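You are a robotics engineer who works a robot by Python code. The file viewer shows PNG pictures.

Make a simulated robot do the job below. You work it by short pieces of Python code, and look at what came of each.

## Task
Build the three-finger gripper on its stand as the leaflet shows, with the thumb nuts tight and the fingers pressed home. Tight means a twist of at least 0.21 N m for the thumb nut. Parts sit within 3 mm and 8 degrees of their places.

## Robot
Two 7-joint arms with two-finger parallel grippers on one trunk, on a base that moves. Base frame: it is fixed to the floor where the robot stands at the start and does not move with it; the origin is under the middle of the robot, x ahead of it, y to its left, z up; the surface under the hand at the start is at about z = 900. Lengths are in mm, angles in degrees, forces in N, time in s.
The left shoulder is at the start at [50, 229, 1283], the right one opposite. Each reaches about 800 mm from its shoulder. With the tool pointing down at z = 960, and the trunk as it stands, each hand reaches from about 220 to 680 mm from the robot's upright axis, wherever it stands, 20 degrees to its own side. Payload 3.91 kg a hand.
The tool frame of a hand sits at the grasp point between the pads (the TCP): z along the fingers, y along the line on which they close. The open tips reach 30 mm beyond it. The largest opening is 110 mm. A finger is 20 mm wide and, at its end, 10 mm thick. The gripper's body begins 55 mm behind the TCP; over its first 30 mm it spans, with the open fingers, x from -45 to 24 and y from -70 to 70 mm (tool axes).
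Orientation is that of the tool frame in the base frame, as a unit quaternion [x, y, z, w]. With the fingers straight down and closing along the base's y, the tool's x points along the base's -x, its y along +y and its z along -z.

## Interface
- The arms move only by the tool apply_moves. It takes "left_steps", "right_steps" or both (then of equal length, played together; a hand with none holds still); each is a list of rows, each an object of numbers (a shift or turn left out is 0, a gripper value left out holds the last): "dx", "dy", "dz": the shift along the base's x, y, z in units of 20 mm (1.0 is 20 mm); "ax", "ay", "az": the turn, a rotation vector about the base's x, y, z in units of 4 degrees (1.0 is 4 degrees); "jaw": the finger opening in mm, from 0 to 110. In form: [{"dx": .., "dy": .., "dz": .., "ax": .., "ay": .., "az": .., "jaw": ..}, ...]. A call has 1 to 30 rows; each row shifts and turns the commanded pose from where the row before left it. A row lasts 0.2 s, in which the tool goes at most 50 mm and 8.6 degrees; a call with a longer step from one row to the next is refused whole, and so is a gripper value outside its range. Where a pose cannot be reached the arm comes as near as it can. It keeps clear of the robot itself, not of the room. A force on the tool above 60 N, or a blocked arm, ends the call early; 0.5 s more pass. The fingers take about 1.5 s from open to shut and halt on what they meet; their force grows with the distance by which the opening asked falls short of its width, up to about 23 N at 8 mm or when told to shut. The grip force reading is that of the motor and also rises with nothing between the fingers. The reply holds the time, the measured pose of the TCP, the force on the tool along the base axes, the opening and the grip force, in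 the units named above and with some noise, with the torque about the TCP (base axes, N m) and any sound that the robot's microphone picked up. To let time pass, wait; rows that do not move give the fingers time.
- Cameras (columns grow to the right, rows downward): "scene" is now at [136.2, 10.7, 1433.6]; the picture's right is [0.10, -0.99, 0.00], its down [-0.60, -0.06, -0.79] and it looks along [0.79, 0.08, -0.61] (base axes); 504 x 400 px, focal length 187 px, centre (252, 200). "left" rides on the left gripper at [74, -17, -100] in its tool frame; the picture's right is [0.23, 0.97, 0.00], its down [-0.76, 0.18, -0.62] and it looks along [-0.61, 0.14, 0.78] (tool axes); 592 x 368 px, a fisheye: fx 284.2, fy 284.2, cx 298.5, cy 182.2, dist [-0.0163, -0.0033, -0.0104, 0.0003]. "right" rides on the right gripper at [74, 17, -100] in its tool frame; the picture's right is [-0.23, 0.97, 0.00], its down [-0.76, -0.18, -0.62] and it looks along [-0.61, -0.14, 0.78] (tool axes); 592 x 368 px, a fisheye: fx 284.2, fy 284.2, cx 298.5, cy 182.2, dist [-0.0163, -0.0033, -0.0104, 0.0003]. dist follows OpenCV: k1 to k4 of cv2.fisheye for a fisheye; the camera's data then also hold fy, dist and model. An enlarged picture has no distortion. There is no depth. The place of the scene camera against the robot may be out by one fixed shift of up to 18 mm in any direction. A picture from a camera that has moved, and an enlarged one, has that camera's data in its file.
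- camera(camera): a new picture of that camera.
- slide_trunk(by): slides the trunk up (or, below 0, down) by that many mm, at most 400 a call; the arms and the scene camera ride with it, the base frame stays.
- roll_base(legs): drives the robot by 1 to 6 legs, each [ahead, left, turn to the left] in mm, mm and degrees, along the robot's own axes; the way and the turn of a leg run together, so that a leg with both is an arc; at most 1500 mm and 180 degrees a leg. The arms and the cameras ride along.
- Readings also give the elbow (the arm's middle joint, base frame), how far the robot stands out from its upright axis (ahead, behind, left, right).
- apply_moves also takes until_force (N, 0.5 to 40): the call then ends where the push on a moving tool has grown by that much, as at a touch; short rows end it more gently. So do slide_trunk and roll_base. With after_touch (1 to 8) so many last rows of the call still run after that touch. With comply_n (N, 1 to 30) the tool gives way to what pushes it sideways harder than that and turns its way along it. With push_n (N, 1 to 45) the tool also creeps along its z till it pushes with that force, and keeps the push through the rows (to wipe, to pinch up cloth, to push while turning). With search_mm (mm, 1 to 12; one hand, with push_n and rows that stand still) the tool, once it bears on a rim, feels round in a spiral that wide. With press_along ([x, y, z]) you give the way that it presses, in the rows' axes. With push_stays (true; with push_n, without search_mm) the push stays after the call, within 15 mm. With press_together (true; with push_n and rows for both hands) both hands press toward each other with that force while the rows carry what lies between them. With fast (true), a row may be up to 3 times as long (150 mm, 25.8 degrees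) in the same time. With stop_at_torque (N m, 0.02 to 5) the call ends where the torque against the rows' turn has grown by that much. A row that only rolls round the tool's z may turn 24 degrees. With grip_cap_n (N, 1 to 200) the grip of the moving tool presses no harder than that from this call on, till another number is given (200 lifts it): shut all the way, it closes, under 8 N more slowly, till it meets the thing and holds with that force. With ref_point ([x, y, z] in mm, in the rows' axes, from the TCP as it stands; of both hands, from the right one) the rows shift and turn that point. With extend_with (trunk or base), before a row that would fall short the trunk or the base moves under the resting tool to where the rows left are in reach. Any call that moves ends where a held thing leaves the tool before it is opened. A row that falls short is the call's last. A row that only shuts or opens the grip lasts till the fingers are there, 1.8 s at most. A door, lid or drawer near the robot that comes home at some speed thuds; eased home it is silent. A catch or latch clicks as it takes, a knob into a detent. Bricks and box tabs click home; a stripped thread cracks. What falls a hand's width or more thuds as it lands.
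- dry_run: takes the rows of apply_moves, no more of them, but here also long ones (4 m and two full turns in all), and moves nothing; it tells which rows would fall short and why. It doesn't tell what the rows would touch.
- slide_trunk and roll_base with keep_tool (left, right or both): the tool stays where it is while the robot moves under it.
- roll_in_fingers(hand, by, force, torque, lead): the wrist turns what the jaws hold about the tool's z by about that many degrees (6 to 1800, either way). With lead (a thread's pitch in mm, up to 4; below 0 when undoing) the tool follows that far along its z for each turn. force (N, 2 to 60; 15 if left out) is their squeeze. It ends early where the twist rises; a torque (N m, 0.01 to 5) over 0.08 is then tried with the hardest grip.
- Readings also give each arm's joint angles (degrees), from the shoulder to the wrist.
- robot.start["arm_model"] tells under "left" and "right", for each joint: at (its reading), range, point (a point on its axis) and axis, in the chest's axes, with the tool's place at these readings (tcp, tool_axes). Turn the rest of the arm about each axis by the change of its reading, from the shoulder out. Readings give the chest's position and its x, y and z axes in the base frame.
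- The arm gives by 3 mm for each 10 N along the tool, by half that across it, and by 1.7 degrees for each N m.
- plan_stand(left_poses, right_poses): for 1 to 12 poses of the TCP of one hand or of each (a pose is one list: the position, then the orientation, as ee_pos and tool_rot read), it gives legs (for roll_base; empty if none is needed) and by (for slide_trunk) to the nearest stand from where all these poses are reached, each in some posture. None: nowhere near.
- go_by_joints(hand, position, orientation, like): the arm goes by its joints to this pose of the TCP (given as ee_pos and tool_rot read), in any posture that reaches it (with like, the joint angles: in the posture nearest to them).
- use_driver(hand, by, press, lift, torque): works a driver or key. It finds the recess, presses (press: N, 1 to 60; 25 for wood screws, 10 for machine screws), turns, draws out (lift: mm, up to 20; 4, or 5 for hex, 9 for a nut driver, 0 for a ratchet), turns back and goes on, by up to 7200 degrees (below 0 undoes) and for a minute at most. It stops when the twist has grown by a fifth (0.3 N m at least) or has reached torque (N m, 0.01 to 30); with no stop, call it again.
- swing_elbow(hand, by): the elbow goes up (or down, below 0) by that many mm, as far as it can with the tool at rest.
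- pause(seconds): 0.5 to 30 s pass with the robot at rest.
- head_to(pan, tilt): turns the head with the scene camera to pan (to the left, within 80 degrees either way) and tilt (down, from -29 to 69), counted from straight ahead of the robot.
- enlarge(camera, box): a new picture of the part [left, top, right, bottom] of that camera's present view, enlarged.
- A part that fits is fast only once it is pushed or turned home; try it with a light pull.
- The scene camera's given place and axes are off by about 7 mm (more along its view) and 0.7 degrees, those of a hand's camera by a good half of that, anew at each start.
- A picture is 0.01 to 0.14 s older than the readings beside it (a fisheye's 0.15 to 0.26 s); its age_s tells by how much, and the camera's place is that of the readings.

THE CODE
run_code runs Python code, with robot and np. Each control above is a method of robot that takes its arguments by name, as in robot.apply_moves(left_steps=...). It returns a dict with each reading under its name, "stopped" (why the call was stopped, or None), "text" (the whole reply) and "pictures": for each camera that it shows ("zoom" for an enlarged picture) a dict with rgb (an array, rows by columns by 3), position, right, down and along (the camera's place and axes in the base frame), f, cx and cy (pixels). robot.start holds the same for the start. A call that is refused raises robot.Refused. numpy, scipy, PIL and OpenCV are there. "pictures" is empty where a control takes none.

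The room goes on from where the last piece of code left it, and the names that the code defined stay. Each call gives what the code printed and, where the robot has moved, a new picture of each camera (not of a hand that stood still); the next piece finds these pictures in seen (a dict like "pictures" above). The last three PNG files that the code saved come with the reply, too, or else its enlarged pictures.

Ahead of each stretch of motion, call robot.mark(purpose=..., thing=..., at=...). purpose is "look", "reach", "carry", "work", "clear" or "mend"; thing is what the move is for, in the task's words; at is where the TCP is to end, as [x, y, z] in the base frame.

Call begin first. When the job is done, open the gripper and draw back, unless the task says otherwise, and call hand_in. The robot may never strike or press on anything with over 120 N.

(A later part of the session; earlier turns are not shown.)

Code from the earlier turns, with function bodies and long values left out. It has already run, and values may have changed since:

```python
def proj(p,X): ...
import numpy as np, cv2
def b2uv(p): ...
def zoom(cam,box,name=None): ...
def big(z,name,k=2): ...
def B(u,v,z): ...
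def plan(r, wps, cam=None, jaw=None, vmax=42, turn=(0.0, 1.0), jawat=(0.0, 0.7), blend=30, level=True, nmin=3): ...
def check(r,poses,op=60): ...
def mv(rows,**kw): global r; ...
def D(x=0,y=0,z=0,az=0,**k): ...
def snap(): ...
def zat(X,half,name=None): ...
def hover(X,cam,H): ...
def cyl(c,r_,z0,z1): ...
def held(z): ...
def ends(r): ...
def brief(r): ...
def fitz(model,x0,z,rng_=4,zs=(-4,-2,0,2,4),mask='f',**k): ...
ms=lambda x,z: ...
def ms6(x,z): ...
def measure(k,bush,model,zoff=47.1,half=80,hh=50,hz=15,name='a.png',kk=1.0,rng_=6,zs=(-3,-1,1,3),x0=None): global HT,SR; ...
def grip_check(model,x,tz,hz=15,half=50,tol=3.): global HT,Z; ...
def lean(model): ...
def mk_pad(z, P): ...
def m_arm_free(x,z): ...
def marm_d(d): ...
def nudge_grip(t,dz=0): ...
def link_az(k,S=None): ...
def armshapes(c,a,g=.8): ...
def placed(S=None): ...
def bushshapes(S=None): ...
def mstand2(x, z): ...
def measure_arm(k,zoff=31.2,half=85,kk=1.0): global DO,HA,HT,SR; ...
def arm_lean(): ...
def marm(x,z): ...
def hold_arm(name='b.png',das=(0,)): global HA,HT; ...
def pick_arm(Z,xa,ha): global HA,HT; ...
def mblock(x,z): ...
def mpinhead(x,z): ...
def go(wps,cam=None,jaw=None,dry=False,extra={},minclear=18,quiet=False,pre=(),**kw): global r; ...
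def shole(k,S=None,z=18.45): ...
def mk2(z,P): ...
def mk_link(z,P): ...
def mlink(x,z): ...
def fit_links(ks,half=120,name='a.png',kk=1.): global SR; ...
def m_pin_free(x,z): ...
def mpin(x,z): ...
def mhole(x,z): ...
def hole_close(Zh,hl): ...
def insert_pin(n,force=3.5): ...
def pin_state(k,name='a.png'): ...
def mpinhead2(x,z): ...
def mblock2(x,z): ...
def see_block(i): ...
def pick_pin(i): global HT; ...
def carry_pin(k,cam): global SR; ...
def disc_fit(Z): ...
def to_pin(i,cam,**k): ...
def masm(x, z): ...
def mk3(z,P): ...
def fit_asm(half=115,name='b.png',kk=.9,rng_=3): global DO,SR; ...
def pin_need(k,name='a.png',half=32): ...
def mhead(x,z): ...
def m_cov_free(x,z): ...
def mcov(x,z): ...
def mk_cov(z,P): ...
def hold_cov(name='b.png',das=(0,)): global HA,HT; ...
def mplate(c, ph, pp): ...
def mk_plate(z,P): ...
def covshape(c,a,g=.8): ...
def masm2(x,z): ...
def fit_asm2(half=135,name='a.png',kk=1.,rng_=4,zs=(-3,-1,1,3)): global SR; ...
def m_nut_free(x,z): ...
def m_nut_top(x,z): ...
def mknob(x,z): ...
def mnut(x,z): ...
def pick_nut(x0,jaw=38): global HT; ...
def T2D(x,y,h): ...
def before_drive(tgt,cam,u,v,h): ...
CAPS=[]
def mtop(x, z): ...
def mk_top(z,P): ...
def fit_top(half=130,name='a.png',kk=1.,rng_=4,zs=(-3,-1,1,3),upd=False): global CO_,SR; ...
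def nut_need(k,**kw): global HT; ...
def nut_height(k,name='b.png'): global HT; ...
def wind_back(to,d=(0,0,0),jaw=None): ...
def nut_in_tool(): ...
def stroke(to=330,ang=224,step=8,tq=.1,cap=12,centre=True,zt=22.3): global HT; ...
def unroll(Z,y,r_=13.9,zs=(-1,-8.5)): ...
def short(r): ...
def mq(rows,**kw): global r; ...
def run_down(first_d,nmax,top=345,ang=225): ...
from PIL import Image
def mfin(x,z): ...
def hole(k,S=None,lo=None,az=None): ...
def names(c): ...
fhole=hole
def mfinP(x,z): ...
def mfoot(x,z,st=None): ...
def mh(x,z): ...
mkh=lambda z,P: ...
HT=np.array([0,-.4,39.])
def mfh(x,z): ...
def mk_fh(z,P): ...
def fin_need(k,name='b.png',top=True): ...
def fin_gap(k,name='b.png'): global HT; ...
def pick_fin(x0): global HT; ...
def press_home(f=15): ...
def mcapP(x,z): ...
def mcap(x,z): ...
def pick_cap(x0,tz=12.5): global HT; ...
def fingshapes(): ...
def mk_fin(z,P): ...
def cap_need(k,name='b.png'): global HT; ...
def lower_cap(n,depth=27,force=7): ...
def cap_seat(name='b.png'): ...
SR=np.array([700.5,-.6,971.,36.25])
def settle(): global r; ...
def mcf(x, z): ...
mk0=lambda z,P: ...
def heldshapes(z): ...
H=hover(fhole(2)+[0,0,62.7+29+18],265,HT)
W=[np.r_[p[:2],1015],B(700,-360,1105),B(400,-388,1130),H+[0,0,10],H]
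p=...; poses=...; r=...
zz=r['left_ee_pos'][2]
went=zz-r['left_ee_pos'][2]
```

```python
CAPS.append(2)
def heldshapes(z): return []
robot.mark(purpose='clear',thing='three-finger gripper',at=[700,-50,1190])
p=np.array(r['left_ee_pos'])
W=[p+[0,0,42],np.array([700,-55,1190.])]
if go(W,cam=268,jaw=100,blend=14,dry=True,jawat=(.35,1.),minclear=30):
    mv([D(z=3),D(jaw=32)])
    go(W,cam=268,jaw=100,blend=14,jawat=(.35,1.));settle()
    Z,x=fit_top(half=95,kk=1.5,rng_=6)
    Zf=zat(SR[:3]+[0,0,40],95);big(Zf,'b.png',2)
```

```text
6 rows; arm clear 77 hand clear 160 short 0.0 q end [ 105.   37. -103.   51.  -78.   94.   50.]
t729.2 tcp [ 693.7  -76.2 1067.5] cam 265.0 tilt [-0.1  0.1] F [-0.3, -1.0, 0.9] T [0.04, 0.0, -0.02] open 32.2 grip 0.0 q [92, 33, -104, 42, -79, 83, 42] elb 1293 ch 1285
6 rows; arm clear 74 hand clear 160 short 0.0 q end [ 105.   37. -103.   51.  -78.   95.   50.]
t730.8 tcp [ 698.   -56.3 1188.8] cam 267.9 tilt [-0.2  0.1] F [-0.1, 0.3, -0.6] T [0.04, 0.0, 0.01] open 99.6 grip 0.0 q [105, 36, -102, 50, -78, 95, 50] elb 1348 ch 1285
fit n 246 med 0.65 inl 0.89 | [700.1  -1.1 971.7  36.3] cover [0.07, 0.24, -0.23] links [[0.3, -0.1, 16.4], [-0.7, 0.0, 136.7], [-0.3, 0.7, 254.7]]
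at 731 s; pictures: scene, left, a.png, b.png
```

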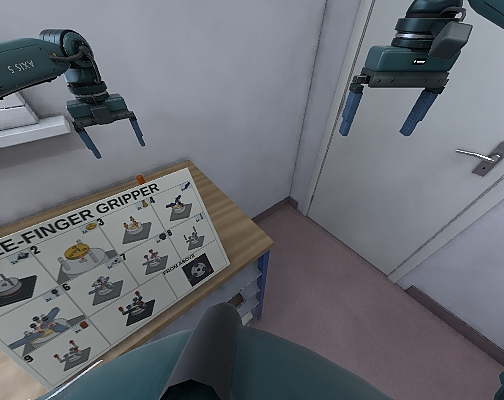

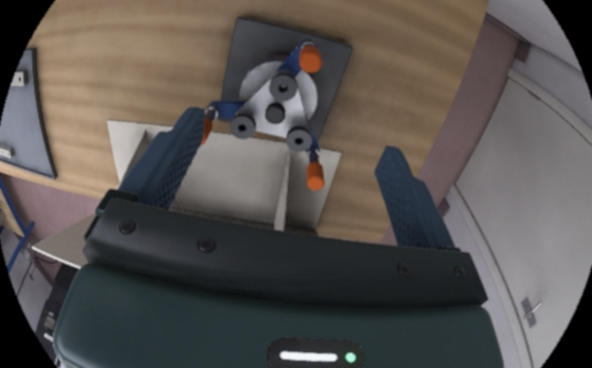

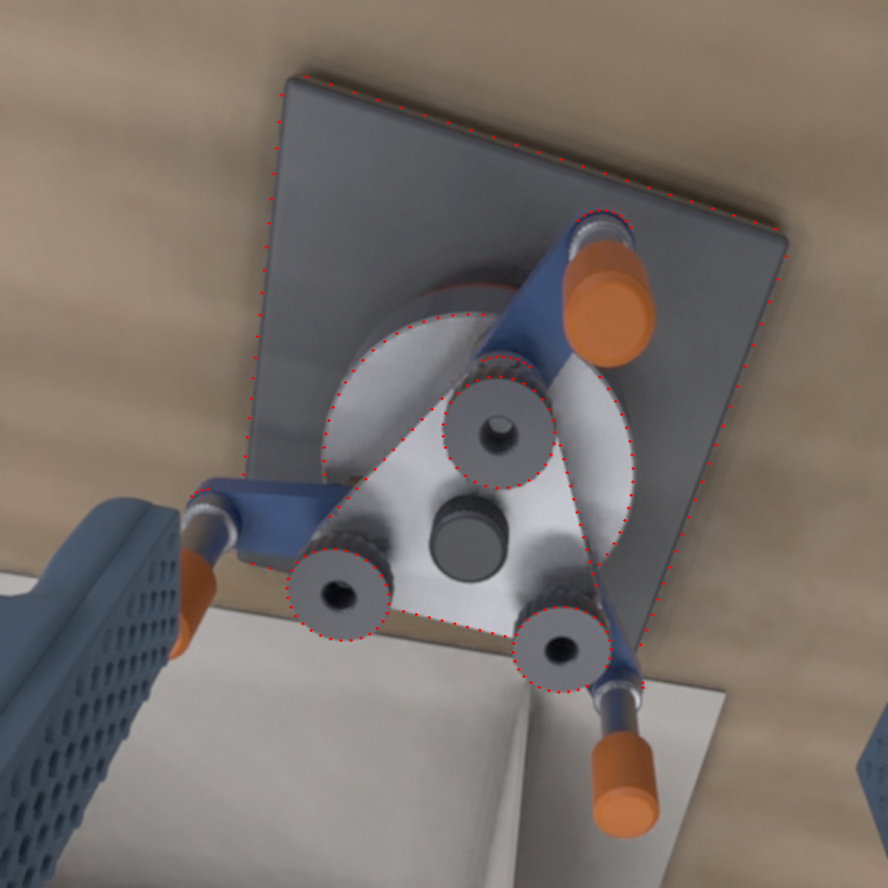

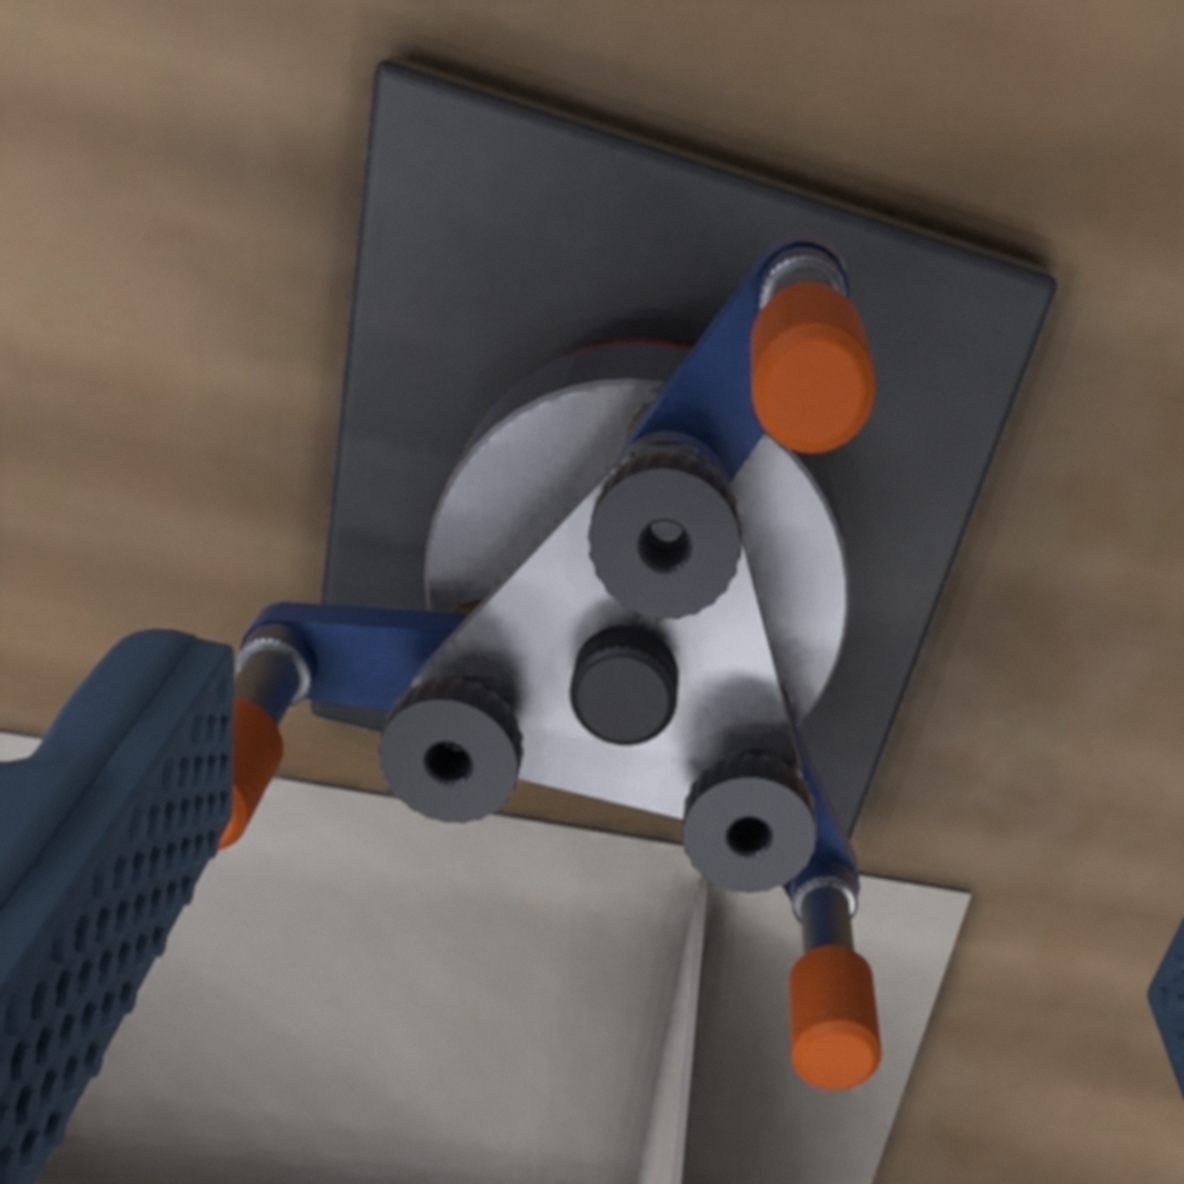

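```python
zoom('scene',[178,245,222,289],'a.png')
zoom('scene',[45,325,100,380],'b.png')
zoom('right',[522,15,592,115],'c.png')
Zf=zat(SR[:3]+[0,0,40],95)
for k in (1,2):
    Zh=zat(fhole(k)+[0,0,36],36)
    c=fitz(mcap,fhole(k)+[0,0,67.8],Zh,3,zs=(-2,0,2),mask=mk_pad)
    print(k,np.round(c-fhole(k)-[0,0,67.8],1))
```

```text
fit n 93 med 0.69 inl 0.77 | 1 [-0.9  1.8 -2.6]
fit n 94 med 0.45 inl 0.65 | 2 [ 0.5  0.6 -1.3]
at 731 s; pictures: a.png, b.png, c.png
```

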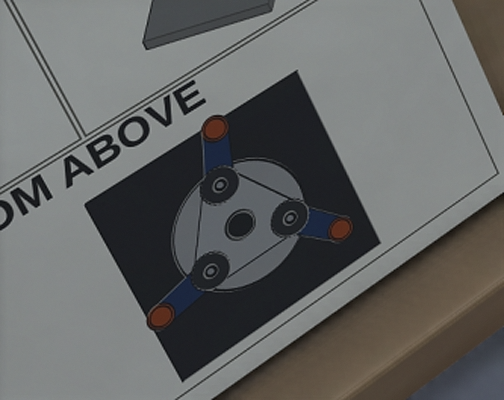

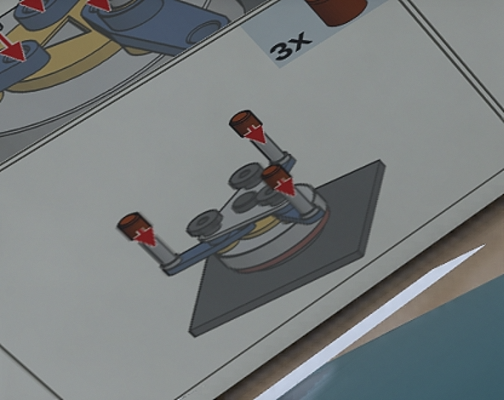

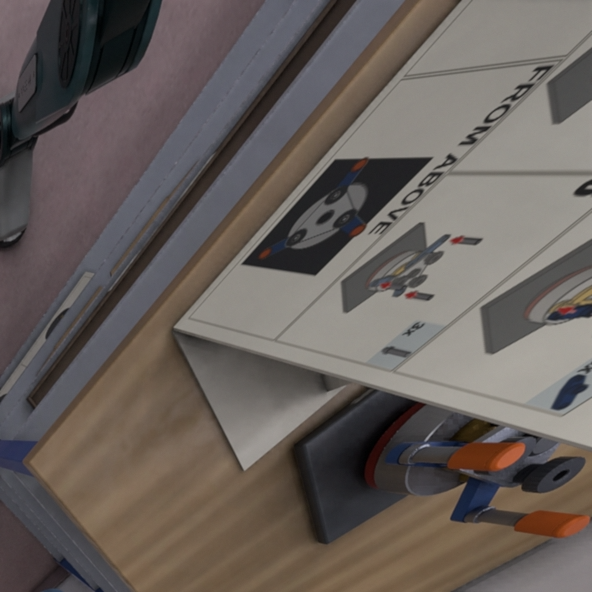

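```python
Pr=robot.camera(camera='right')['pictures']['right']
uv=proj(Pr,np.array([fhole(1)+[0,0,25],fhole(2)+[0,0,25]]));print(uv)
c=uv.mean(0);h=min(20,592-c[0]-.5)
zoom('right',[c[0]-h,c[1]-h,c[0]+h,c[1]+h]) 
z=zoom('right',[c[0]-h,c[1]-h,c[0]+h,c[1]+h])
im=(255*(z['rgb']/255.)**.6).astype(np.uint8);Image.fromarray(im).rotate(90).resize((900,900),Image.BICUBIC).save('a.png')
```

```text
[[564.1  67. ]
 [583.1 101.6]]
at 731 s; pictures: a.png
```

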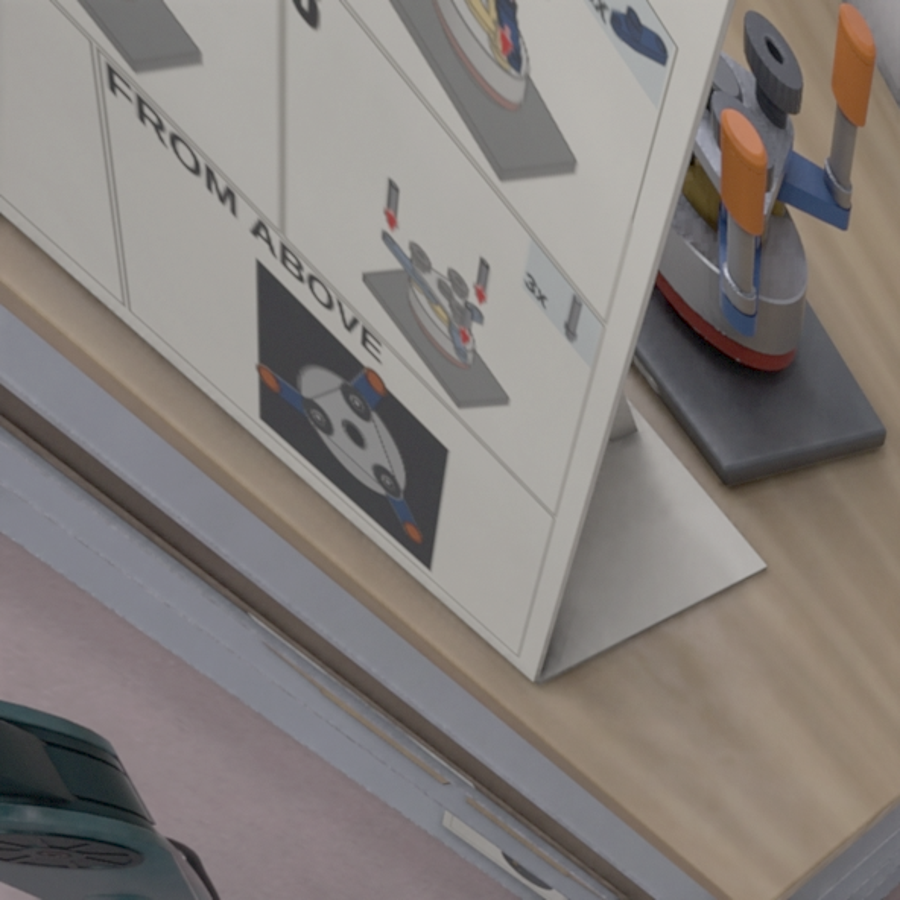

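Request:
hand_in()

```text
Handed in.
```

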